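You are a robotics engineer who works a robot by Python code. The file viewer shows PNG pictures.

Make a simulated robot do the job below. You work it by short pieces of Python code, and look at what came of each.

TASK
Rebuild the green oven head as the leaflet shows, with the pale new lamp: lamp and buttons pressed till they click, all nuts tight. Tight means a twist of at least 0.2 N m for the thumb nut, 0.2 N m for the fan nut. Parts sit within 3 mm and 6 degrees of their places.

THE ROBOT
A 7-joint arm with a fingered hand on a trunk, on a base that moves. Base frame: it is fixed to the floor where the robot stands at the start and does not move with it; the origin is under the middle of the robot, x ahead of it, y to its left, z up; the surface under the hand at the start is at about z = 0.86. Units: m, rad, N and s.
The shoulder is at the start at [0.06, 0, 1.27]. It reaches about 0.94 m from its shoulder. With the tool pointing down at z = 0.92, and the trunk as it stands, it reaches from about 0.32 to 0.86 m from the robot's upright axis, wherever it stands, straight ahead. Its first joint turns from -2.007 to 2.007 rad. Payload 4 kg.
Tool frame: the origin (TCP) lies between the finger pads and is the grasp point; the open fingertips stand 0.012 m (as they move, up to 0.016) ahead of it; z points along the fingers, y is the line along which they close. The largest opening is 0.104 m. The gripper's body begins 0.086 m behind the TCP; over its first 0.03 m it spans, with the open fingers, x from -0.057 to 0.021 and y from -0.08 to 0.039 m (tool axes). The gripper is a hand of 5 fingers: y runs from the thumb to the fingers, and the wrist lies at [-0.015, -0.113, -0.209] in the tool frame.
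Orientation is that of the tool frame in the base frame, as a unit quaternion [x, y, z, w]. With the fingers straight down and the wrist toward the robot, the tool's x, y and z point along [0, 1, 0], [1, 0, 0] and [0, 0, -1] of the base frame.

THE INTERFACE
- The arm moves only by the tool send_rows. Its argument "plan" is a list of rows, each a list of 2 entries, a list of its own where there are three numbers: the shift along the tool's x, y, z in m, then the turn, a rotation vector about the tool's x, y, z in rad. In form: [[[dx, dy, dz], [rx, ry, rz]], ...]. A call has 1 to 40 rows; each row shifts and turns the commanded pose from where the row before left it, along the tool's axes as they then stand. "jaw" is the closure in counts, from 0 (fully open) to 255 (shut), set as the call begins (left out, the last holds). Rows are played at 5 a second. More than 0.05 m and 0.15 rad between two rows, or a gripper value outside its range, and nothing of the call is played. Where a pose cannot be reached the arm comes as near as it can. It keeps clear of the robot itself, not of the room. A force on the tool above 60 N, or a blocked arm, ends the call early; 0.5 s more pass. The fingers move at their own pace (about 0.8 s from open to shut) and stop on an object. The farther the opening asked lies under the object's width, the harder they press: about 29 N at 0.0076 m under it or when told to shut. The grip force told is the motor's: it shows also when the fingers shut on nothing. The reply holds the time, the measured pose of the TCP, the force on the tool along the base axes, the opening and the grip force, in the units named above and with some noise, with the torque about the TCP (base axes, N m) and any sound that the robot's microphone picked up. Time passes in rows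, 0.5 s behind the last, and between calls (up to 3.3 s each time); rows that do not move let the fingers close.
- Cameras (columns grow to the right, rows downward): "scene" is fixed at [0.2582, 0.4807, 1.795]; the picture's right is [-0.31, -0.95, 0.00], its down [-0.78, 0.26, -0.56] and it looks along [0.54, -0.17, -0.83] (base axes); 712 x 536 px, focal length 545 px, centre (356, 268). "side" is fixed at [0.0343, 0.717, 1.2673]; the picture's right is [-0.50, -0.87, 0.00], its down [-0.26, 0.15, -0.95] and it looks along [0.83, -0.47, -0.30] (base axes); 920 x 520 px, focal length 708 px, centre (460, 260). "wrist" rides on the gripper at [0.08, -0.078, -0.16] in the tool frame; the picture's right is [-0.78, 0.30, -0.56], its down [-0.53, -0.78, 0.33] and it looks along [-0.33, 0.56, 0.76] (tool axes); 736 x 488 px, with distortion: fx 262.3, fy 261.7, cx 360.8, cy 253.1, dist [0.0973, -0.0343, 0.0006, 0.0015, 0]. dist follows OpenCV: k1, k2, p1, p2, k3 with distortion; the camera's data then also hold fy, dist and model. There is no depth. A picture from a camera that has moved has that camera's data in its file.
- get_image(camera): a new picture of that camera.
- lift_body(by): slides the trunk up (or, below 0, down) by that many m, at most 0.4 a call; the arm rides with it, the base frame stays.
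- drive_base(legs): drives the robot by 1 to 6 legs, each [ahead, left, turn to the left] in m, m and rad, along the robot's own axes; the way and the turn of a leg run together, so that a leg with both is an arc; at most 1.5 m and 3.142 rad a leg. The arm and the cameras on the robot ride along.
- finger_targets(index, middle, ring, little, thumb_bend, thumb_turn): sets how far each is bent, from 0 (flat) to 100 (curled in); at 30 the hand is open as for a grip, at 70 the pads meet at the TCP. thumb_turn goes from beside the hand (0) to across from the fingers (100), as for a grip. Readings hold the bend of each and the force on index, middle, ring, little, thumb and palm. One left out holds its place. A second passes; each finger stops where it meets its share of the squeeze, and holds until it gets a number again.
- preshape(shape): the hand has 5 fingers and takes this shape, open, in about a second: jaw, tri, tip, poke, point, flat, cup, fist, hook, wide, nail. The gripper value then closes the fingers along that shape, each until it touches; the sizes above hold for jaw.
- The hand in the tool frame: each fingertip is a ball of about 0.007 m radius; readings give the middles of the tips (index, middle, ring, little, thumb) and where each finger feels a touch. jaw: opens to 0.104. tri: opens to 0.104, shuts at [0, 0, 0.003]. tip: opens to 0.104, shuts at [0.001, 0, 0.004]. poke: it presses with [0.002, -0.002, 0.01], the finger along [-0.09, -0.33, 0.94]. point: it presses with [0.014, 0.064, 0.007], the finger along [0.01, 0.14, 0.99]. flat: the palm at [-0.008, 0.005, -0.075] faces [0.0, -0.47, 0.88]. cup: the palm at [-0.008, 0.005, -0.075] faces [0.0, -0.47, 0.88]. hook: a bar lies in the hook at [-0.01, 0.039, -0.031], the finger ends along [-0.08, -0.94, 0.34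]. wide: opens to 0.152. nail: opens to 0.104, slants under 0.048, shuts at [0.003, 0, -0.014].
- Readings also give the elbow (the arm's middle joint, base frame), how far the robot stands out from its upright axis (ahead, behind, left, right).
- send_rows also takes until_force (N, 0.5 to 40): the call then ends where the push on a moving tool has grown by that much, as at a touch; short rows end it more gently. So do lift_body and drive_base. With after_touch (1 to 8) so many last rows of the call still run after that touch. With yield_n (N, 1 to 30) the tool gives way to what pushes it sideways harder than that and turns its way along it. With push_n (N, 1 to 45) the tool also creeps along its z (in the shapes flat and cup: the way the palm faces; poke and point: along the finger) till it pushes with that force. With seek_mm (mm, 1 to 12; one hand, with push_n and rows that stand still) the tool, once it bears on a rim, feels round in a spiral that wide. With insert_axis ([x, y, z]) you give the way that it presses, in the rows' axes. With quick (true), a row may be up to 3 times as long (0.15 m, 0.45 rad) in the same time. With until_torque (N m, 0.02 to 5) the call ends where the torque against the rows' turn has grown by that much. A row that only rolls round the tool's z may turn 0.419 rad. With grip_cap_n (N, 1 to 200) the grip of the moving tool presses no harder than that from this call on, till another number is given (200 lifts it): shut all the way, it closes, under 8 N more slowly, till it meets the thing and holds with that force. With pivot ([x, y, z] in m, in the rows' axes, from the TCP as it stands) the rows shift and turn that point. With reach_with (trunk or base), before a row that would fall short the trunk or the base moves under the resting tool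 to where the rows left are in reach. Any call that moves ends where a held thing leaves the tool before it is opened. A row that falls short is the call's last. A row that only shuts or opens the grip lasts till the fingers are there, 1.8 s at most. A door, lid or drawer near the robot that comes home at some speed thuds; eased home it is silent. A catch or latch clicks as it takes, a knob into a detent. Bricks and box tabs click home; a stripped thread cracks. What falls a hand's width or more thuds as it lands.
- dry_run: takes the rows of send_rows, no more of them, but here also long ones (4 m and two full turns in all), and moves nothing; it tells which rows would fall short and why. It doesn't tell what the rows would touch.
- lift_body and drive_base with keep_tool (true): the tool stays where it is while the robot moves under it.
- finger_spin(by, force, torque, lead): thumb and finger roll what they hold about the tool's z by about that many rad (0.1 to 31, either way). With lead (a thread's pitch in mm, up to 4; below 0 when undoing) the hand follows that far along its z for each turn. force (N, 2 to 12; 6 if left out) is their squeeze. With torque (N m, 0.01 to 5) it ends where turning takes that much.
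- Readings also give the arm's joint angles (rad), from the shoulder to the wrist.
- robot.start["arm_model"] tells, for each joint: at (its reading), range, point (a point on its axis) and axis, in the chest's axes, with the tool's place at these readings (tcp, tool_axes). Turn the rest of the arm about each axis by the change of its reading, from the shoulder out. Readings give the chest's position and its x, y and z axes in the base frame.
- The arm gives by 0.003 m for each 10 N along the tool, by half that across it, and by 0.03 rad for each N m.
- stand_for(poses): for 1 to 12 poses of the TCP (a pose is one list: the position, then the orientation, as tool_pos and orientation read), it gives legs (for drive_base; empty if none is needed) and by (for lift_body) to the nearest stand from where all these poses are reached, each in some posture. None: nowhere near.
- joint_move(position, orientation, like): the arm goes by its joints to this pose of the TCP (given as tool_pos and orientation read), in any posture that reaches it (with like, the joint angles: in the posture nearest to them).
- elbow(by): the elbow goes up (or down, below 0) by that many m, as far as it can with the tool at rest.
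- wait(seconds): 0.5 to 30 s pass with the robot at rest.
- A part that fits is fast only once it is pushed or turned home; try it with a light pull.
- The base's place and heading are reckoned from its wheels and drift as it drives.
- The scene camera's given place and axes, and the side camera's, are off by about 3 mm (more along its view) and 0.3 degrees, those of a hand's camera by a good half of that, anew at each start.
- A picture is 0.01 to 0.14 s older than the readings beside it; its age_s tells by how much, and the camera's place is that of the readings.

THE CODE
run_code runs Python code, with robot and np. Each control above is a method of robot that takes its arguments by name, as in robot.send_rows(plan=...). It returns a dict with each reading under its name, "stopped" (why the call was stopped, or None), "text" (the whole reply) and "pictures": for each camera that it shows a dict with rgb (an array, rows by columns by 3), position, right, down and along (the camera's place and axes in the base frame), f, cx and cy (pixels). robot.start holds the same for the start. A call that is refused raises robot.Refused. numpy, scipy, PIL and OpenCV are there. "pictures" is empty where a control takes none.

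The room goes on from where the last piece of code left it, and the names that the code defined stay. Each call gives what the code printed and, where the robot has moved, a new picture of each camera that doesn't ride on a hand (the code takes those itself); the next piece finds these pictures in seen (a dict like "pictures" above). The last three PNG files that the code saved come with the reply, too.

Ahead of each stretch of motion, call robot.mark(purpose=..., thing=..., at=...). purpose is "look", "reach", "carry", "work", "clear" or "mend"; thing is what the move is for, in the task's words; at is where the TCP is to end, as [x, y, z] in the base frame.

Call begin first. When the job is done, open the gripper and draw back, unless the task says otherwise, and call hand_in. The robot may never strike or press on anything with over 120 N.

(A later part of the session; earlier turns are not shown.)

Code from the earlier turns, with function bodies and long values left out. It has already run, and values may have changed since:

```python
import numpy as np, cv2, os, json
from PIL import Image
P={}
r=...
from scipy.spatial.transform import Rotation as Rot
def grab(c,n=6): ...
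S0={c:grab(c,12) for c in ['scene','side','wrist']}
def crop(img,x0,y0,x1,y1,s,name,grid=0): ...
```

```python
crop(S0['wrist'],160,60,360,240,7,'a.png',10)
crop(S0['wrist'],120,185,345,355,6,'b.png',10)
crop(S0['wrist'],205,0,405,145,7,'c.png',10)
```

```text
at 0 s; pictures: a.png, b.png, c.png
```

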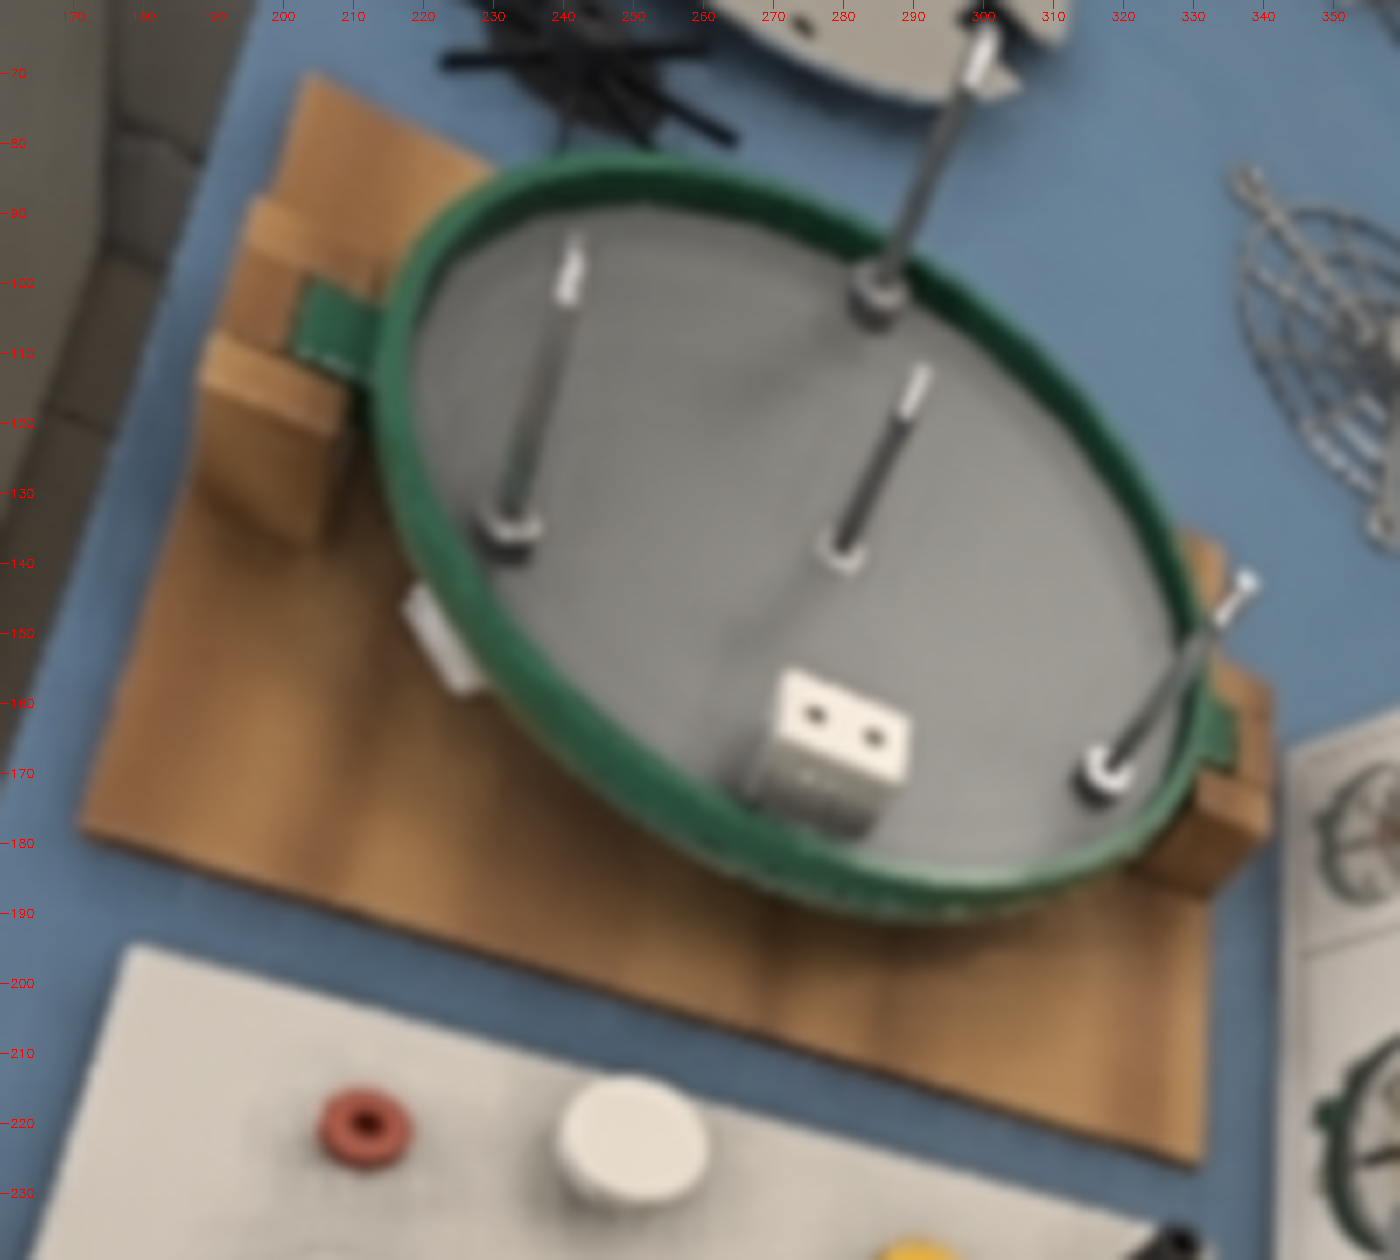

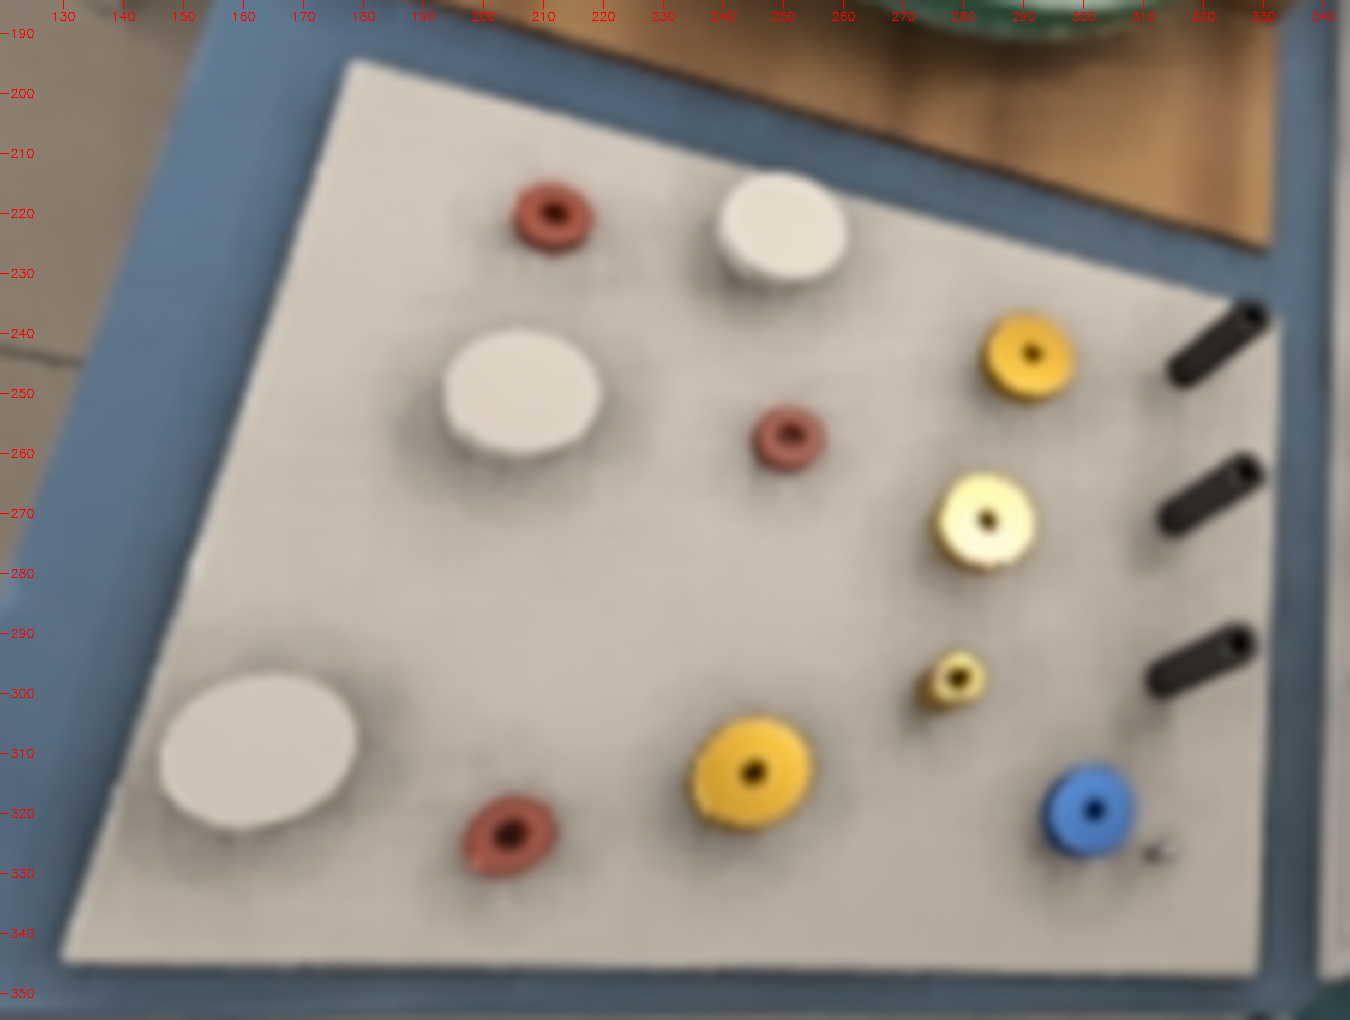

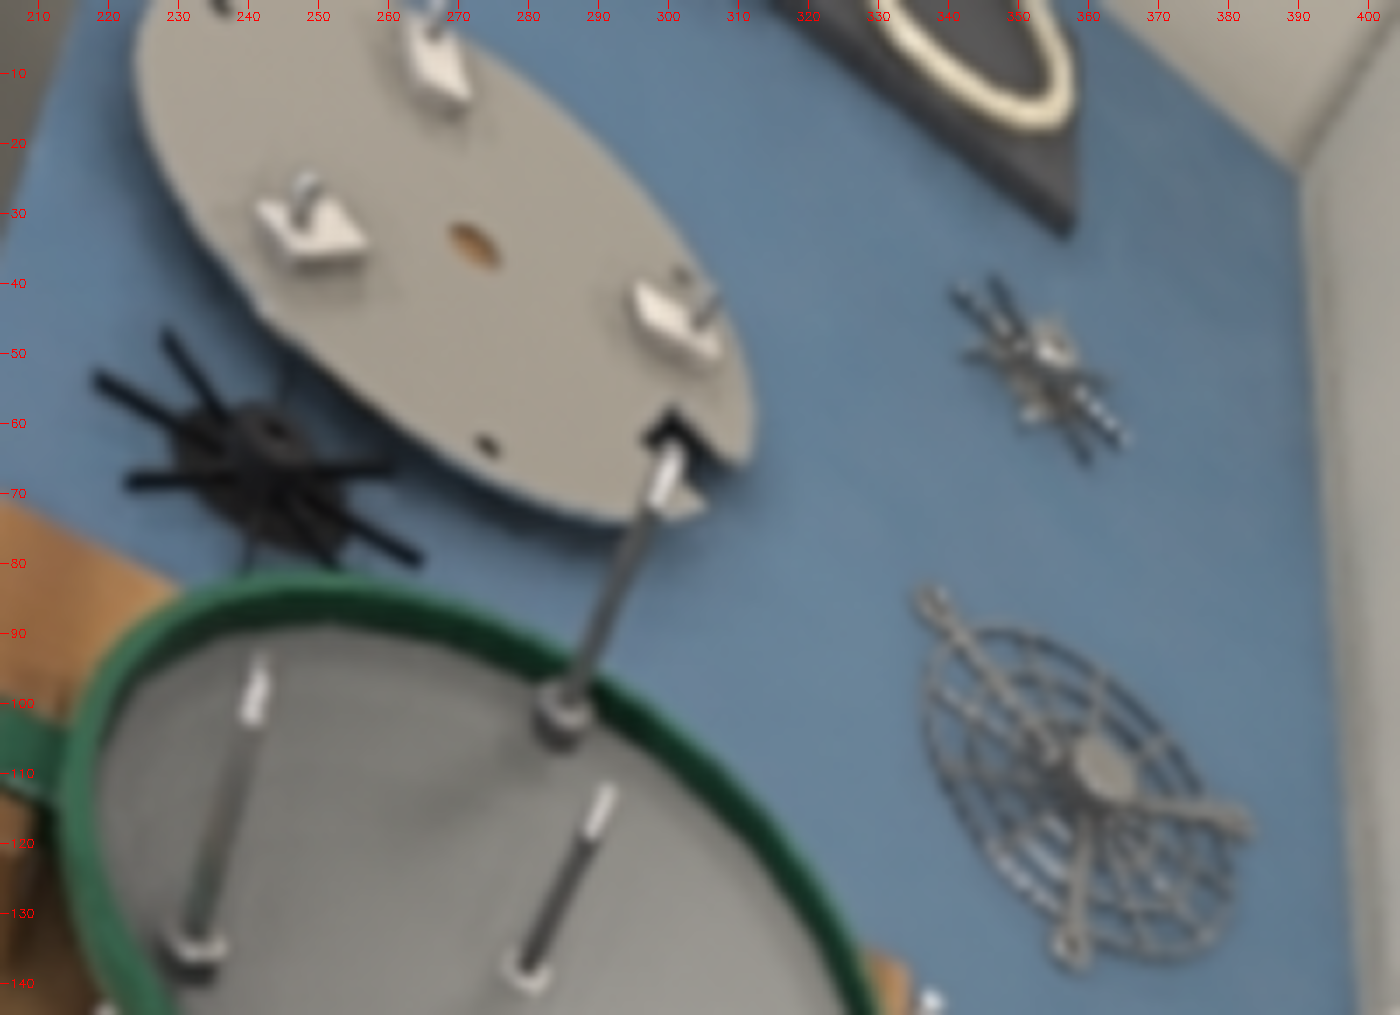

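```python
from scipy.optimize import least_squares
np.set_printoptions(precision=4,suppress=True,linewidth=160)
def camR(p):
    R=np.array([p['right'],p['down'],p['along']],float).T
    U,_,Vt=np.linalg.svd(R); return U@Vt
def mkcam(p):
    return dict(R=camR(p),t=np.array(p['position'],float),fx=p['f'],fy=p.get('fy',p['f']),cx=p['cx'],cy=p['cy'],dist=np.array(p.get('dist',np.zeros(5)),float))
def proj(c,X):
    X=np.asarray(X,float); Y=(X-c['t'])@c['R']
    x=Y[...,0]/Y[...,2]; y=Y[...,1]/Y[...,2]
    k1,k2,p1,p2,k3=c['dist']; r2=x*x+y*y
    f=1+k1*r2+k2*r2*r2+k3*r2**3
    xd=x*f+2*p1*x*y+p2*(r2+2*x*x); yd=y*f+p1*(r2+2*y*y)+2*p2*x*y
    return np.stack([c['fx']*xd+c['cx'],c['fy']*yd+c['cy']],-1)
def ray(c,uv):
    uv=np.asarray(uv,float)
    xd=(uv[...,0]-c['cx'])/c['fx']; yd=(uv[...,1]-c['cy'])/c['fy']
    x,y=xd.copy(),yd.copy(); k1,k2,p1,p2,k3=c['dist']
    for i in range(30):
        r2=x*x+y*y; f=1+k1*r2+k2*r2*r2+k3*r2**3
        x,y=(xd-2*p1*x*y-p2*(r2+2*x*x))/f,(yd-p1*(r2+2*y*y)-2*p2*x*y)/f
    d=np.stack([x,y,np.ones_like(x)],-1)@c['R'].T
    return d/np.linalg.norm(d,axis=-1,keepdims=True)
def onz(c,uv,z):
    d=ray(c,uv); return c['t']+d*((z-c['t'][2])/d[...,2])[...,None]
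def tri(obs):
    A=np.zeros((3,3)); b=np.zeros(3)
    for c,uv in obs:
        d=ray(c,uv); M=np.eye(3)-np.outer(d,d); A+=M; b+=M@c['t']
    return np.linalg.solve(A,b)
C0={k:mkcam(S0[k]) for k in S0}
CR={'dA':('side',320,220,5),'dB':('side',500,300,5),'dC':('side',110,200,4),
    'sA':('scene',270,205,7),'sB':('scene',370,295,6),'sC':('scene',140,55,5),
    'wA':('wrist',160,60,7),'wB':('wrist',120,185,6),'wC':('wrist',205,0,7)}
raw={
'red1':dict(dB=(299,516),sB=(229,509),wB=(555,213)),
'red2':dict(dB=(632,472),sB=(502,497),wB=(792,434)),
'red3':dict(dB=(1032,716),sB=(672,874),wB=(511,834)),
'nut1':dict(dB=(602,314),sB=(556,278),wB=(1032,353)),
'nut2':dict(dB=(800,388),sB=(672,421),wB=(988,520)),
'nut3':dict(dB=(1038,574),sB=(746,715),wB=(753,772)),
'blue':dict(dB=(1191,425),sB=(960,532),wB=(1094,809)),
'sleeve':dict(dB=(992,433),sB=(785,539),wB=(959,678)),
'tube1':dict(dB=(665,97),sB=(673,91),wB=(1252,316)),
'tube2':dict(dB=(858,146),sB=(802,206),wB=(1246,470)),
'tube3':dict(dB=(1062,199),sB=(935,327),wB=(1239,641)),
'btn1':dict(dB=(389,377),sB=(345,371),wB=(784,226)),
'btn2':dict(dB=(529,546),sB=(368,629),wB=(522,391)),
'btn3':dict(dB=(877,754),sB=(520,941),wB=(259,750)),
'tray1':dict(dB=(50,597),sB=(29,542),wB=(352,59)),
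'tray2':dict(dB=(1031,977),sB=(556,1132),wB=(61,962)),
'tray3':dict(dB=(1439,440),sB=(1184,527),wB=(1258,975)),
'tray4':dict(dB=(609,205),sB=(648,45)),
'peg':dict(dB=(1263,400),sB=(1034,508)),
'h1':dict(dA=(994,447),sA=(911,677),wA=(815,714)),
'h2':dict(dA=(1026,432),sA=(951,647),wA=(874,737)),
'sA':dict(dA=(505,90),sA=(517,112)),
'sB':dict(dA=(1061,113),sA=(1069,277),wA=(1250,577)),
'sC':dict(dA=(708,250),sA=(615,598),wA=(576,238)),
'shaft':dict(dA=(759,242),sA=(732,378),wA=(924,367)),
'cA':dict(dA=(509,363),sA=(521,298),wA=(880,290)),
'cB':dict(dA=(1051,398),sA=(1038,468),wA=(1107,768)),
'cC':dict(dA=(707,573),sA=(613,775),wA=(512,525)),
'cS':dict(dA=(756,476),sA=(723,519),wA=(843,555)),
'pc':dict(dC=(747,375),sC=(627,738),wC=(475,246)),
'p1':dict(dC=(521,415),sC=(429,788)),
'p2':dict(dC=(922,415),sC=(767,842),wC=(486,446)),
'p3':dict(dC=(792,304),sC=(683,597),wC=(682,277)),
'q1':dict(dC=(583,296),sC=(486,637)),
'q2':dict(dC=(855,263),sC=(733,601)),
'q3':dict(dC=(736,383),sC=(601,836),wC=(309,178)),
'bfan':dict(dC=(885,491),sC=(719,977),wC=(276,430)),
'sfan':dict(dC=(886,175),sC=(808,303),wC=(1050,345)),
'gtop':dict(dA=(551,222),sC=(1147,545),wC=(1105,768)),
'g1':dict(dA=(301,273),sC=(959,576),wC=(932,601)),
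'g2':dict(dA=(606,184),sC=(1222,446),wC=(1237,820)),
'g3':dict(sC=(1257,682),wC=(1071,946)),
'b1':dict(dA=(60,685),sA=(68,594),wA=(312,72)),
'b2':dict(dA=(815,987),sA=(626,1220),wA=(80,826)),
'b3':dict(dA=(1411,592),sA=(1374,630),wA=(1200,1160)),
'pad1':dict(dC=(228,293),sC=(196,480)),
'pad2':dict(dC=(69,236),sC=(56,329)),
'pad3':dict(dC=(771,141),sC=(710,195)),
'pad4':dict(dC=(370,153),sC=(330,184)),
'pad5':dict(dC=(528,204),sC=(470,318)),
}
OB={n:{CR[k][0]:np.array([CR[k][1]+v[0]/CR[k][3],CR[k][2]+v[1]/CR[k][3]]) for k,v in d.items()} for n,d in raw.items()}
names=list(OB)
X0=np.array([tri([(C0[c],uv) for c,uv in OB[n].items()]) for n in names])
cams=['scene','side','wrist']
def adj(c,v):
    c=dict(c); c['R']=c['R']@Rot.from_rotvec(v[:3]).as_matrix(); c['t']=c['t']+v[3:6]; return c
def res(x):
    cs={k:adj(C0[k],x[6*i:6*i+6]) for i,k in enumerate(cams)}
    X=x[18:].reshape(-1,3); r=[]
    for n,p in zip(names,X):
        for c,uv in OB[n].items(): r+=list((proj(cs[c],p)-uv)/0.3)
    for i,k in enumerate(cams):
        s=0.6 if k=='wrist' else 1
        r+=list(x[6*i:6*i+3]/(np.radians(.3)*s))+list(x[6*i+3:6*i+6]/(0.003*s))
    return np.array(r)
sol=least_squares(res,np.r_[np.zeros(18),X0.ravel()],loss='soft_l1')
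C1={k:adj(C0[k],sol.x[6*i:6*i+6]) for i,k in enumerate(cams)}
print(sol.x[:18].reshape(3,6))
PT=dict(zip(names,sol.x[18:].reshape(-1,3)))
for n in names: print(n,PT[n],[np.round(proj(C1[c],PT[n])-uv,1) for c,uv in OB[n].items()])
```

```text
[[-0.0023 -0.     -0.0003 -0.0001 -0.0015 -0.0021]
 [ 0.003  -0.0029 -0.0026 -0.0005  0.0028  0.0015]
 [-0.0003  0.0008  0.0007  0.0002 -0.0003  0.0001]]
red1 [0.5929 0.2721 0.8767] [array([0., 0.]), array([ 0.1, -0.1]), array([-0. , -0.1])]
red2 [0.5713 0.1935 0.8771] [array([-0.,  0.]), array([ 0. , -0.1]), array([-0.1,  0. ])]
red3 [0.4538 0.194  0.8774] [array([0., 0.]), array([-0. , -0.1]), array([-0.,  0.])]
nut1 [0.6305 0.15   0.8816] [array([-0.,  0.]), array([0.1, 0.1]), array([ 0. , -0.1])]
nut2 [0.5761 0.1368 0.882 ] [array([0.1, 0. ]), array([-0.1, -0. ]), array([ 0. , -0.1])]
nut3 [0.487  0.156  0.8823] [array([-0., -0.]), array([0. , 0.1]), array([ 0., -0.])]
blue [0.5174 0.0716 0.8822] [array([-0., -0.]), array([0. , 0.1]), array([ 0.1, -0. ])]
sleeve [0.53   0.1236 0.8878] [array([0.1, 0. ]), array([-0. , -0.1]), array([-0. , -0.1])]
tube1 [0.6625 0.1031 0.9187] [array([0.1, 0.1]), array([-0.1,  0.1]), array([ 0.2, -0.3])]
tube2 [0.6143 0.0838 0.919 ] [array([-0., -0.]), array([-0.2,  0.1]), array([0.2, 0.1])]
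tube3 [0.5663 0.0647 0.9189] [array([0.1, 0. ]), array([-0.2,  0.1]), array([ 0.1, -0. ])]
btn1 [0.6193 0.226  0.8881] [array([0.2, 0. ]), array([-0.2, -0. ]), array([ 0. , -0.1])]
btn2 [0.5422 0.2501 0.888 ] [array([-0., -0.]), array([-0., -0.]), array([0., 0.])]
btn3 [0.4479 0.2444 0.8878] [array([0., 0.]), array([-0.1, -0.1]), array([-0. ,  0.1])]
tray1 [0.6055 0.3304 0.8668] [array([-0.1, -0.1]), array([ 0. , -0.2]), array([-0.1,  0.5])]
tray2 [0.4024 0.2498 0.8679] [array([0. , 0.1]), array([ 0.5, -0.3]), array([-0.2, -0.2])]
tray3 [ 0.5025 -0.0005  0.8665] [array([0., 0.]), array([0.2, 0.1]), array([-0.1, -0.4])]
tray4 [0.7045 0.0802 0.8669] [array([-0.2, -0. ]), array([0.4, 0.1])]
peg [0.5173 0.047  0.8825] [array([-0.1, -0. ]), array([0.1, 0.1])]
h1 [0.7138 0.2471 0.9428] [array([0.3, 0.1]), array([-0.2, -0.1]), array([-0. , -0.1])]
h2 [0.7192 0.2338 0.9426] [array([0.1, 0. ]), array([-0.1, -0.1]), array([-0.1, -0. ])]
sA [0.8771 0.3012 1.0029] [array([-0.1, -0. ]), array([0.1, 0. ])]
sB [0.7801 0.1829 1.0042] [array([-0.1, -0.2]), array([-0.1,  0. ]), array([-0. ,  0.4])]
sC [0.7224 0.325  1.0051] [array([ 0., -0.]), array([-0.2,  0.5]), array([ 0.3, -0.1])]
shaft [0.7922 0.27   0.9786] [array([-0.2, -0.4]), array([-0.2,  0.8]), array([0.2, 0.5])]
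cA [0.8741 0.3025 0.9237] [array([0. , 0.2]), array([0.1, 0.1]), array([ 0.2, -0.7])]
cB [0.7783 0.184  0.9231] [array([ 0.1, -0.1]), array([-0.1, -1.2]), array([-0.6,  0.3])]
cC [0.724 0.324 0.921] [array([0.2, 0.3]), array([ 0.2, -1.4]), array([-0.2, -0.5])]
cS [0.7936 0.2693 0.9114] [array([-0. ,  0.1]), array([ 0.2, -0. ]), array([-0. , -0.1])]
pc [1.0786 0.4224 0.8781] [array([-0.1, -0. ]), array([ 0.1, -0. ]), array([-0.1,  0. ])]
p1 [1.0767 0.5111 0.8786] [array([-0., -0.]), array([0., 0.])]
p2 [1.0013 0.3782 0.8788] [array([-0.1, -0. ]), array([0.2, 0.1]), array([ 0.1, -0. ])]
p3 [1.155  0.379  0.8778] [array([0., 0.]), array([ 0.1, -0.1]), array([-0.2, -0. ])]
q1 [1.1333 0.4708 0.9031] [array([0.1, 0. ]), array([-0.1, -0. ])]
q2 [1.1205 0.3615 0.9032] [array([0., 0.]), array([-0., -0.])]
q3 [1.0067 0.447  0.9026] [array([ 0.1, -0. ]), array([-0.2,  0.2]), array([ 0.2, -0. ])]
bfan [0.9398 0.415  0.8774] [array([ 0., -0.]), array([ 0. , -0.2]), array([-0.2,  0.1])]
sfan [1.3367 0.2719 0.8735] [array([-0.1,  0.1]), array([0.1, 0.2]), array([ 1. , -0.2])]
gtop [1.1233 0.1637 0.8738] [array([-1.3, -0.2]), array([0.3, 0.1]), array([-0. ,  0.3])]
g1 [1.1424 0.2514 0.8629] [array([ 0., -0.]), array([-0.1,  0. ]), array([0., 0.])]
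g2 [1.1884 0.1034 0.8609] [array([0. , 0.1]), array([-0.1,  0. ]), array([ 0.1, -0.1])]
g3 [1.0361 0.1407 0.8635] [array([ 0.1, -0.1]), array([-0.2, -0. ])]
b1 [0.856  0.4451 0.8655] [array([-0.1, -0.1]), array([ 0.1, -0.3]), array([-0.4,  0.9])]
b2 [0.6248 0.3534 0.8661] [array([-0.1, -0.1]), array([-0.1,  0.1]), array([0. , 0.2])]
b3 [0.7286 0.0948 0.8649] [array([-0.4, -0.1]), array([0.1, 0.2]), array([0.1, 0.5])]
pad1 [1.3082 0.5834 0.8716] [array([0.2, 0. ]), array([-0.3, -0. ])]
pad2 [1.44   0.6351 0.8696] [array([-0., -0.]), array([0., 0.])]
pad3 [1.4393 0.2981 0.8699] [array([-0.1, -0. ]), array([0.1, 0. ])]
pad4 [1.5061 0.4867 0.8729] [array([0.2, 0. ]), array([-0.3, -0. ])]
pad5 [1.3827 0.4365 0.8708] [array([0.1, 0. ]), array([-0.2, -0. ])]
at 0 s; pictures: none, as the robot has not moved
```

```python
sc,sd,wr=C1['scene'],C1['side'],C1['wrist']
print('table corners',[onz(sc,np.array(p,float),0.86) for p in [(117,115),(283,38),(453,502),(577,380)]])
print('table side',[onz(sd,np.array(p,float),0.86) for p in [(77,263),(295,212),(838,337)]])
print('counter corner',tri([(sc,(150,280)),(sd,(125,347))]))
for z in [0.9]:
    print([onz(sc,np.array(p,float),z) for p in [(150,278),(30,118),(0,372)]])
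print('counter floor',onz(sc,np.array([228,416.]),0),onz(sc,np.array([0,540.]),0))
print('leaflet',tri([(sc,(489,109)),(sd,(567,129))]),tri([(sc,(693,249)),(sd,(855,155))]))
print(onz(sd,np.array([795,382.]),0.86),onz(sc,np.array([417,234.]),0.86))
def ortho(c,img,z,x0,x1,y0,y1,res):
    # top view: x up, y left
    xs=np.arange(x1,x0,-res); ys=np.arange(y1,y0,-res)
    G=np.stack(np.meshgrid(xs,ys,indexing='ij'),-1); G=np.concatenate([G,np.full(G.shape[:2]+(1,),z)],-1)
    uv=proj(c,G)-0.5
    return cv2.remap(img,uv[...,0].astype(np.float32),uv[...,1].astype(np.float32),cv2.INTER_CUBIC)
def gridify(im,x1,y1,res,step):
    im=im.copy()
    for x in np.arange(np.floor(x1/step)*step,x1-im.shape[0]*res,-step):
        Y=int((x1-x)/res); cv2.line(im,(0,Y),(im.shape[1],Y),(255,0,0),1); cv2.putText(im,'%.2f'%x,(2,Y-2),0,0.4,(255,0,0),1)
    for y in np.arange(np.floor(y1/step)*step,y1-im.shape[1]*res,-step):
        X=int((y1-y)/res); cv2.line(im,(X,0),(X,im.shape[0]),(255,0,0),1); cv2.putText(im,'%.2f'%y,(X+2,12),0,0.4,(255,0,0),1)
    return im
im=ortho(sc,S0['scene']['rgb'],0.865,0.1,1.8,-0.3,1.2,0.0015)
Image.fromarray(gridify(im,1.8,1.2,0.0015,0.1)).save('a.png')
im=ortho(sc,S0['scene']['rgb'],0.0,-0.2,2.0,-0.7,1.7,0.0022)
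Image.fromarray(gridify(im,2.0,1.7,0.0022,0.2)).save('b.png')
```

```text
table corners [array([1.5018, 0.7176, 0.86  ]), array([1.6963, 0.2341, 0.86  ]), array([0.3827, 0.2751, 0.86  ]), array([ 0.5038, -0.0231,  0.86  ])]
table side [array([1.4928, 0.7178, 0.86  ]), array([1.6879, 0.2386, 0.86  ]), array([ 0.5747, -0.2094,  0.86  ])]
counter corner [0.9318 0.682  0.9026]
[array([0.9384, 0.6817, 0.9   ]), array([1.5028, 0.9099, 0.9   ]), array([0.8195, 0.9529, 0.9   ])]
counter floor [0.98  0.696 0.   ] [0.8166 1.409  0.    ]
leaflet [ 0.9535 -0.0049  1.125 ] [ 0.5649 -0.1589  1.1254]
[ 0.5159 -0.0336  0.86  ] [0.9058 0.1296 0.86  ]
at 0 s; pictures: a.png, b.png
```

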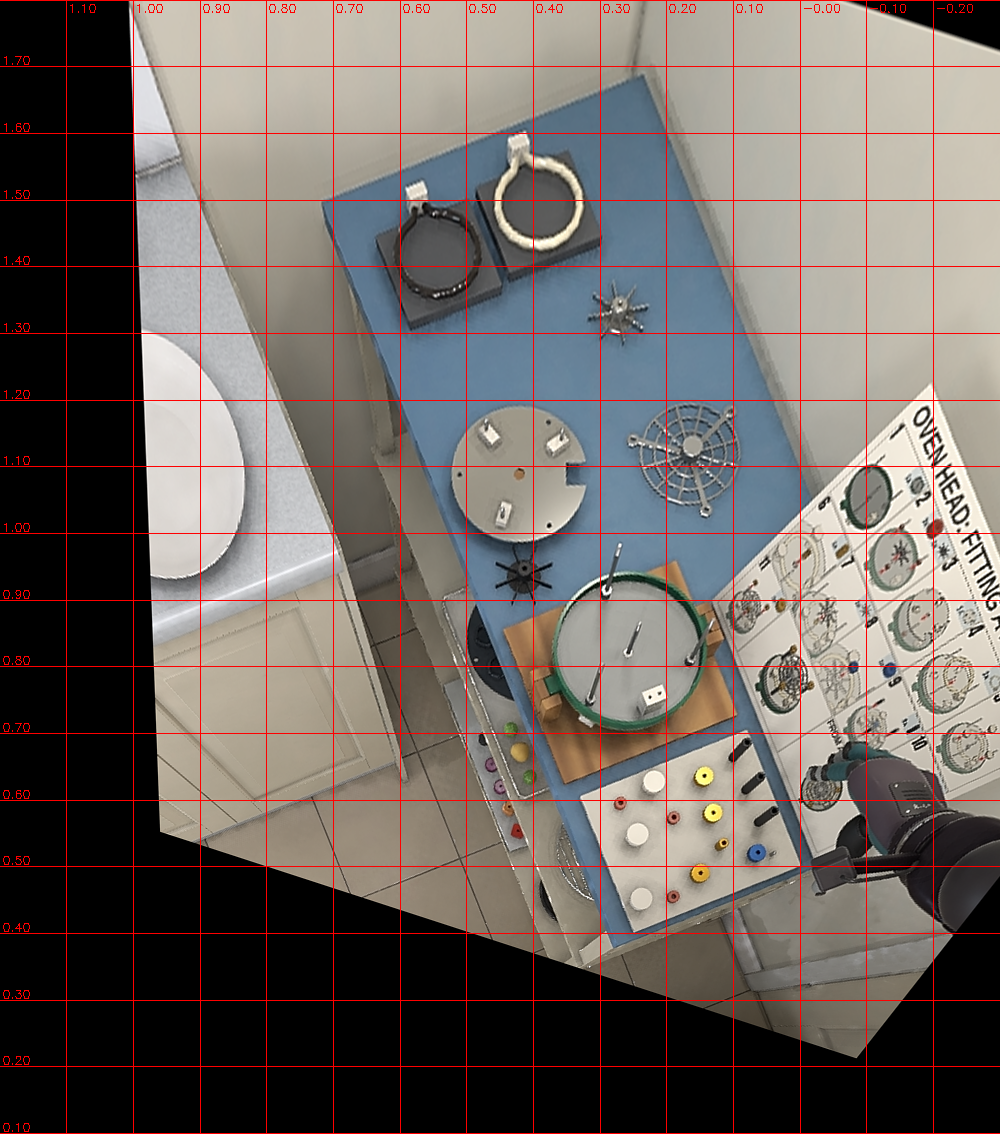

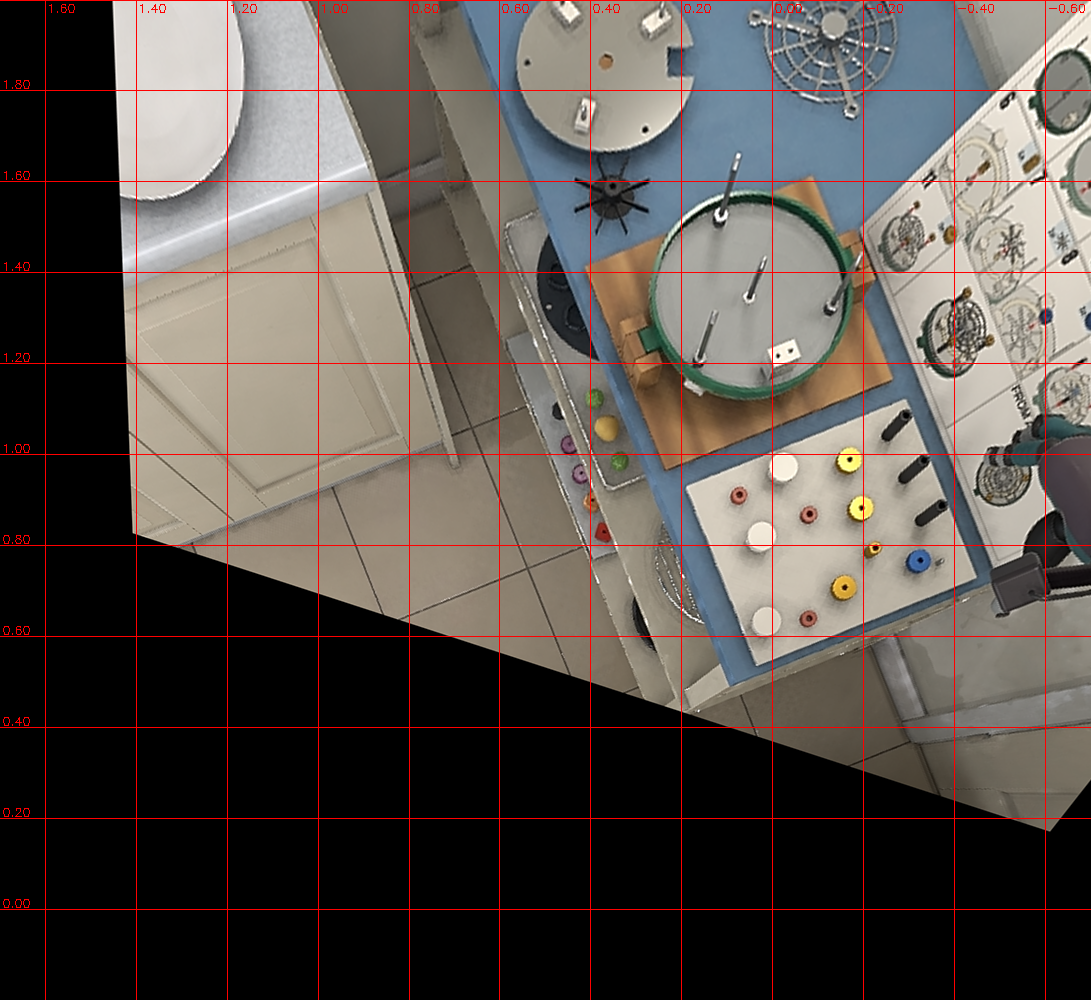

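```python
def ortho2(c,img,z,x0,x1,y0,y1,res):
    xs=np.arange(x1,x0,-res); ys=np.arange(y1,y0,-res)
    G=np.stack(np.meshgrid(xs,ys,indexing='ij'),-1); G=np.concatenate([G,np.full(G.shape[:2]+(1,),z)],-1)
    Y=(G-c['t'])@c['R']; ok=(Y[...,2]>0)&(np.hypot(Y[...,0],Y[...,1])<1.75*Y[...,2])
    uv=proj(c,G)-0.5; uv[~ok]=-10
    return cv2.remap(img,uv[...,0].astype(np.float32),uv[...,1].astype(np.float32),cv2.INTER_CUBIC)
im=ortho2(wr,S0['wrist']['rgb'],0.0,-0.6,1.6,-0.8,1.8,0.0024)
Image.fromarray(gridify(im,1.6,1.8,0.0024,0.2)).save('a.png')
crop(S0['wrist'],20,390,300,488,5,'b.png',10)
for z in [0.1,0.2,0.3,0.4]:
    print(z,[onz(wr,np.array(p,float),z)[:2] for p in [(65,471),(161,427),(222,446),(234,488)]])
TU=np.array([np.cos(np.radians(21.65)),np.sin(np.radians(21.65)),0]); TV=np.array([-TU[1],TU[0],0]); T0=np.array([0.383,0.275,0])
def tab(p): p=np.asarray(p)-T0; return np.array([p@TU,p@TV,p[2]])
def untab(u,v,z=0): return T0+u*TU+v*TV+np.array([0,0,z])
for n in PT: print(n,tab(PT[n]))
print('counter',tab([0.9318,0.682,0.9]),tab([0.98,0.696,0]),tab(onz(wr,np.array([139,185.]),0)))
crop(S0['side'],0,240,560,520,2.5,'c.png',20)
```

```text
0.1 [array([0.1093, 0.2583]), array([0.2571, 0.1061]), array([ 0.2548, -0.0988]), array([ 0.1637, -0.2006])]
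0.2 [array([0.1321, 0.2538]), array([0.2677, 0.1142]), array([ 0.2657, -0.0738]), array([ 0.182 , -0.1672])]
0.3 [array([0.1549, 0.2494]), array([0.2784, 0.1223]), array([ 0.2765, -0.0488]), array([ 0.2004, -0.1339])]
0.4 [array([0.1778, 0.245 ]), array([0.289 , 0.1304]), array([ 0.2874, -0.0238]), array([ 0.2187, -0.1005])]
red1 [ 0.1941 -0.0802  0.8767]
red2 [ 0.1449 -0.1452  0.8771]
red3 [ 0.0359 -0.1014  0.8774]
nut1 [ 0.1839 -0.2075  0.8816]
nut2 [ 0.1285 -0.1996  0.882 ]
nut3 [ 0.0528 -0.149   0.8823]
blue [ 0.0499 -0.2387  0.8822]
sleeve [ 0.0808 -0.1949  0.8878]
tube1 [ 0.1963 -0.2629  0.9187]
tube2 [ 0.1444 -0.263   0.919 ]
tube3 [ 0.0928 -0.2631  0.9189]
btn1 [ 0.2016 -0.1327  0.8881]
btn2 [ 0.1388 -0.0819  0.888 ]
btn3 [ 0.0491 -0.0524  0.8878]
tray1 [ 0.2273 -0.0306  0.8668]
tray2 [ 0.0088 -0.0306  0.8679]
tray3 [ 0.0094 -0.3001  0.8665]
tray4 [ 0.227  -0.2997  0.8669]
peg [ 0.0407 -0.2614  0.8825]
h1 [ 0.2972 -0.148   0.9428]
h2 [ 0.2973 -0.1623  0.9426]
sA [ 0.4689 -0.1579  1.0029]
sB [ 0.3351 -0.2321  1.0042]
sC [ 0.3339 -0.0787  1.0051]
shaft [ 0.3785 -0.1557  0.9786]
cA [ 0.4666 -0.1556  0.9237]
cB [ 0.3339 -0.2304  0.9231]
cC [ 0.335  -0.0803  0.921 ]
cS [ 0.3796 -0.1568  0.9114]
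pc [ 0.7009 -0.1196  0.8781]
p1 [ 0.7318 -0.0365  0.8786]
p2 [ 0.6128 -0.1322  0.8788]
p3 [ 0.7559 -0.1882  0.8778]
q1 [ 0.7697 -0.0948  0.9031]
q2 [ 0.7174 -0.1917  0.9032]
q3 [ 0.6432 -0.0702  0.9026]
bfan [ 0.5691 -0.0753  0.8774]
sfan [ 0.8853 -0.3547  0.8735]
gtop [ 0.647  -0.3766  0.8738]
g1 [ 0.6971 -0.3021  0.8629]
g2 [ 0.6853 -0.4566  0.8609]
g3 [ 0.5575 -0.3657  0.8635]
b1 [ 0.5024 -0.0164  0.8655]
b2 [ 0.2537 -0.0164  0.8661]
b3 [ 0.2547 -0.295   0.8649]
pad1 [ 0.9737 -0.0547  0.8716]
pad2 [ 1.1153 -0.0553  0.8696]
pad3 [ 0.9903 -0.3682  0.8699]
pad4 [ 1.122  -0.2176  0.8729]
pad5 [ 0.9887 -0.2187  0.8708]
counter [0.6602 0.1758 0.9   ] [0.7102 0.171  0.    ] [0.7096 0.1741 0.    ]
at 0 s; pictures: a.png, b.png, c.png
```

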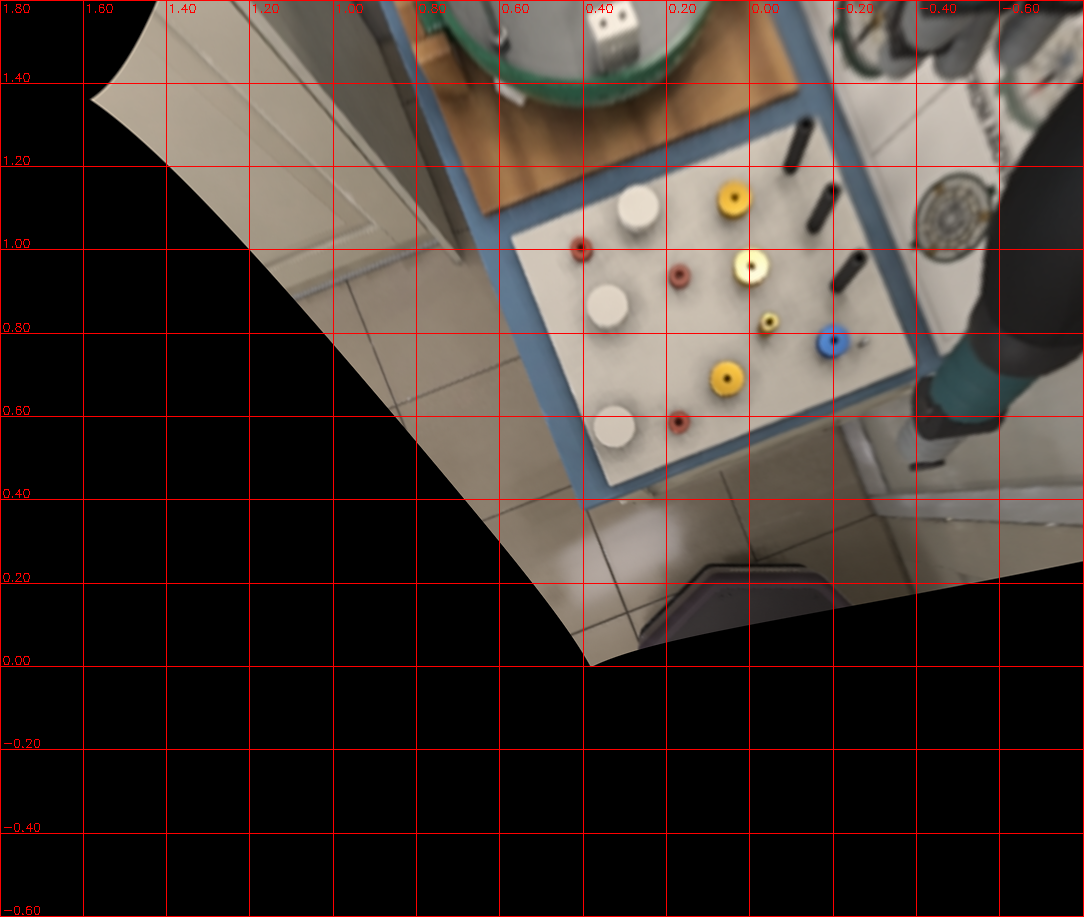

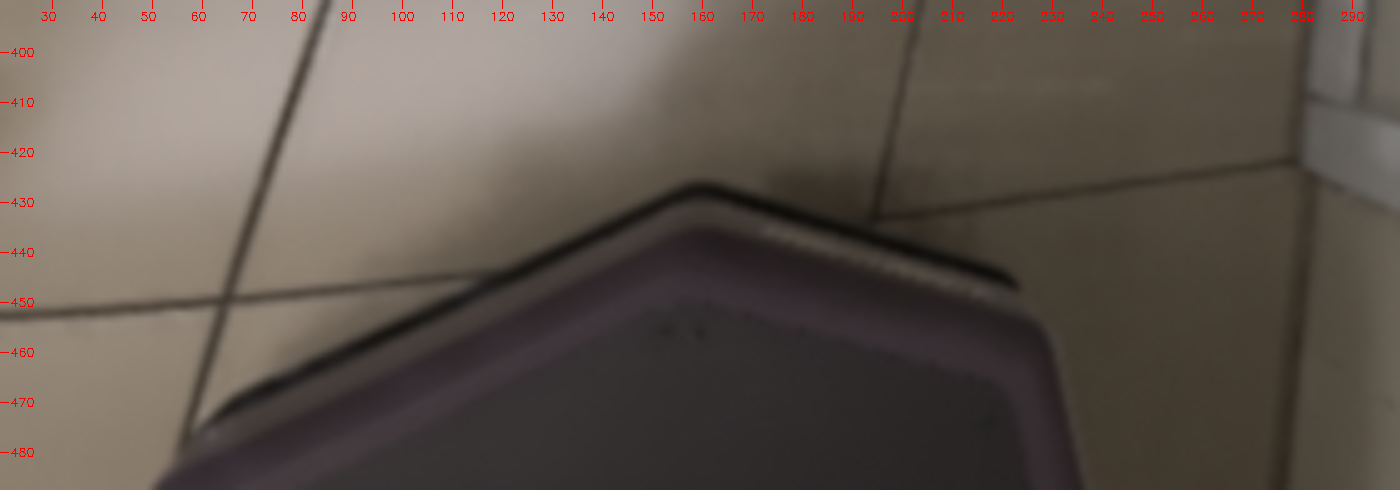

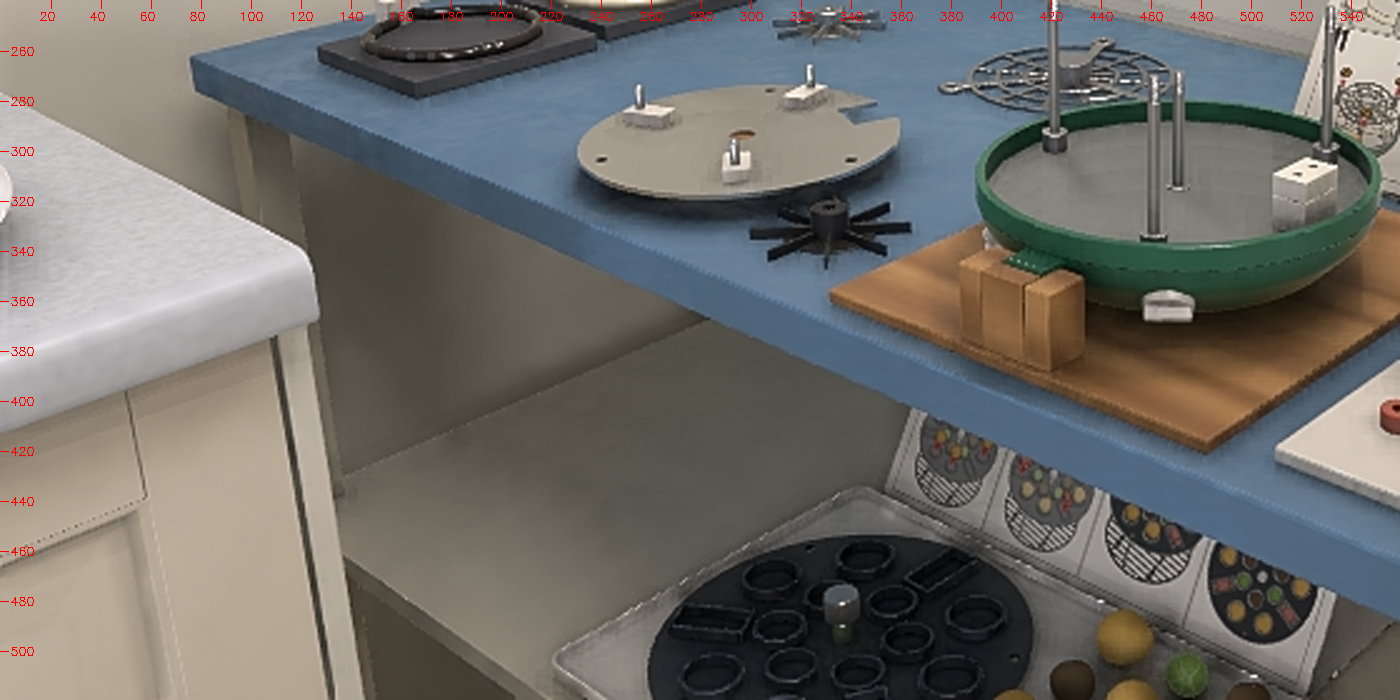

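```python
AM=robot.start['arm_model']
q0=np.array(AM['at']); JP=np.array(AM['point']); JA=np.array(AM['axis']); JA/=np.linalg.norm(JA,axis=1,keepdims=True); JR=np.array(AM['range'])
Rt0=np.array(AM['tool_axes']).T; U,_,Vt=np.linalg.svd(Rt0); Rt0=U@Vt; pt0=np.array(AM['tcp'])
def fk(q,full=False):
    R=np.eye(3); t=np.zeros(3); pts=[]; axs=[]
    for i in range(7):
        p=R@JP[i]+t; a=R@JA[i]; pts.append(p); axs.append(a)
        Ri=Rot.from_rotvec(a*(q[i]-q0[i])).as_matrix()
        R=Ri@R; t=Ri@(t-p)+p
    if full: return R@pt0+t,R@Rt0,np.array(pts),np.array(axs)
    return R@pt0+t,R@Rt0
def Rz(a): return Rot.from_rotvec([0,0,a]).as_matrix()
def Rdown(psi_deg,pitch=0,roll=0):
    p=np.radians(psi_deg); R=np.array([[-np.sin(p),np.cos(p),0],[np.cos(p),np.sin(p),0],[0,0,-1]]).T
    return R@Rot.from_rotvec([np.radians(pitch),0,0]).as_matrix()@Rot.from_rotvec([0,np.radians(roll),0]).as_matrix()
def ik(p,R,qs,it=60):
    q=np.array(qs,float)
    for k in range(it):
        pp,RR,pts,axs=fk(q,True)
        e=np.r_[p-pp,0.3*Rot.from_matrix(R@RR.T).as_rotvec()]
        if np.linalg.norm(e)<2e-4: break
        J=np.vstack([np.cross(axs,pp-pts).T,0.3*axs.T])
        for _ in range(3):
            dq=J.T@np.linalg.solve(J@J.T+1e-4*np.eye(6),e)
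            bad=((q<=JR[:,0]+1e-6)&(dq<0))|((q>=JR[:,1]-1e-6)&(dq>0))
            if not bad.any(): break
            J[:,bad]=0
        dq*=min(1,0.3/max(1e-9,np.abs(dq).max())); q=np.clip(q+dq,JR[:,0],JR[:,1])
    return q,np.linalg.norm(e)
def ikb(p,R,base,qs=q0,zc=1.27):
    B=Rz(base[2]); return ik(B.T@(np.array(p)-np.array([base[0],base[1],zc])),B.T@R,qs)
lampc=onz(sc,np.array([140+511/5,55+174/5]),0.878); print('lamp',lampc,tab(lampc))
b=untab(0.35,0.305); base=(b[0],b[1],np.radians(21.65-45)); print(base)
for n,p in [('red3',PT['red3']),('tube3',PT['tube3']),('sC',PT['sC']),('cC',PT['cC']),('sA',PT['sA']),('shaft',PT['shaft']),('pc',PT['pc']),('g',PT['gtop']),('sfan',PT['sfan']),('lamp',lampc)]:
    rad=np.degrees(np.arctan2(p[1]-base[1],p[0]-base[0])); 
    qs=q0.copy(); qs[0]=np.clip(-(np.radians(rad)-base[2]),-1.9,1.9); qs[2]=0; qs[4]=0; qs[6]=0; qs[5]=0.3
    qc,e=ikb(p,Rdown(rad),base,qs)
    out=[]
    for s in (1,-1):
        q=qc.copy(); d=0
        while d<200:
            q2,e2=ikb(p,Rdown(rad+s*(d+10)),base,q)
            if e2>1e-3: break
            q=q2; d+=10
        out.append(s*d)
    print(n,'dist %.3f'%np.hypot(p[0]-base[0],p[1]-base[1]),'rad %.0f'%rad,'err %.4f'%e,out,qc)
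```

```text
lamp [1.4778 0.3947 0.878 ] [ 1.0617 -0.2926  0.878 ]
(np.float64(0.5957837913022881), np.float64(0.6876112676103554), np.float64(-0.40753438034067596))
red3 dist 0.514 rad -106 err 0.0000 [200, -200] [ 1.7726  1.1187  0.1677  1.7876 -0.0802 -0.3831 -0.2204]
tube3 dist 0.624 rad -93 err 0.0000 [110, -140] [ 1.4573  1.1094  0.1482  1.496  -0.0084 -0.0938 -0.2158]
sC dist 0.384 rad -71 err 0.0000 [200, -200] [ 1.3399  0.6074  0.2774  2.4315 -0.0844 -0.4977 -0.2465]
cC dist 0.386 rad -71 err 0.0001 [200, -200] [ 1.217   0.9444  0.1393  2.3306 -0.136  -0.747  -0.2176]
sA dist 0.478 rad -54 err 0.0000 [200, -200] [ 0.8521  0.6696  0.1979  2.1873  0.0061 -0.3416 -0.2093]
shaft dist 0.462 rad -65 err 0.0000 [200, -200] [ 1.0881  0.747   0.2072  2.1969 -0.0307 -0.4212 -0.2257]
pc dist 0.551 rad -29 err 0.0000 [200, -200] [ 0.1853  1.0959  0.044   1.8513 -0.0237 -0.4485 -0.0591]
g dist 0.744 rad -45 err 0.0000 [60, -80] [ 0.4693  1.3608  0.0624  1.0512 -0.0071  0.0871 -0.0956]
sfan dist 0.850 rad -29 err 0.0028 [0, 0] [ 0.1337  1.825   0.0236  0.0349  0.0038  0.6325 -0.0458]
lamp dist 0.929 rad -18 err 0.0694 [0, 0] [-0.0776  1.8147 -0.0071  0.0349  0.0016  0.5413  0.0022]
at 0 s; pictures: none, as the robot has not moved
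```

```python
A=tri([(sc,(489,109)),(sd,(567.2,129.2))]); B=tri([(sc,(693.5,249)),(sd,(855,155))]); Cc=onz(sd,np.array([795,382.]),0.862)
ex=(B-A); ey=(Cc-B)
def leaf(c,img,a0,a1,b0,b1,W):
    H=int(W*(b1-b0)*np.linalg.norm(ey)/((a1-a0)*np.linalg.norm(ex)))
    a,b=np.meshgrid(np.linspace(a0,a1,W),np.linspace(b0,b1,H))
    uv=proj(c,A+a[...,None]*ex+b[...,None]*ey)-0.5
    return cv2.remap(img,uv[...,0].astype(np.float32),uv[...,1].astype(np.float32),cv2.INTER_LANCZOS4)
Image.fromarray(leaf(sd,S0['side']['rgb'],0,0.62,0.08,0.72,1500)).save('a.png')
Image.fromarray(leaf(sd,S0['side']['rgb'],0.38,1,0.08,0.72,1500)).save('b.png')
Image.fromarray(leaf(sd,S0['side']['rgb'],0,1,0.62,1,1700)).save('c.png')
```

```text
at 0 s; pictures: a.png, b.png, c.png
```

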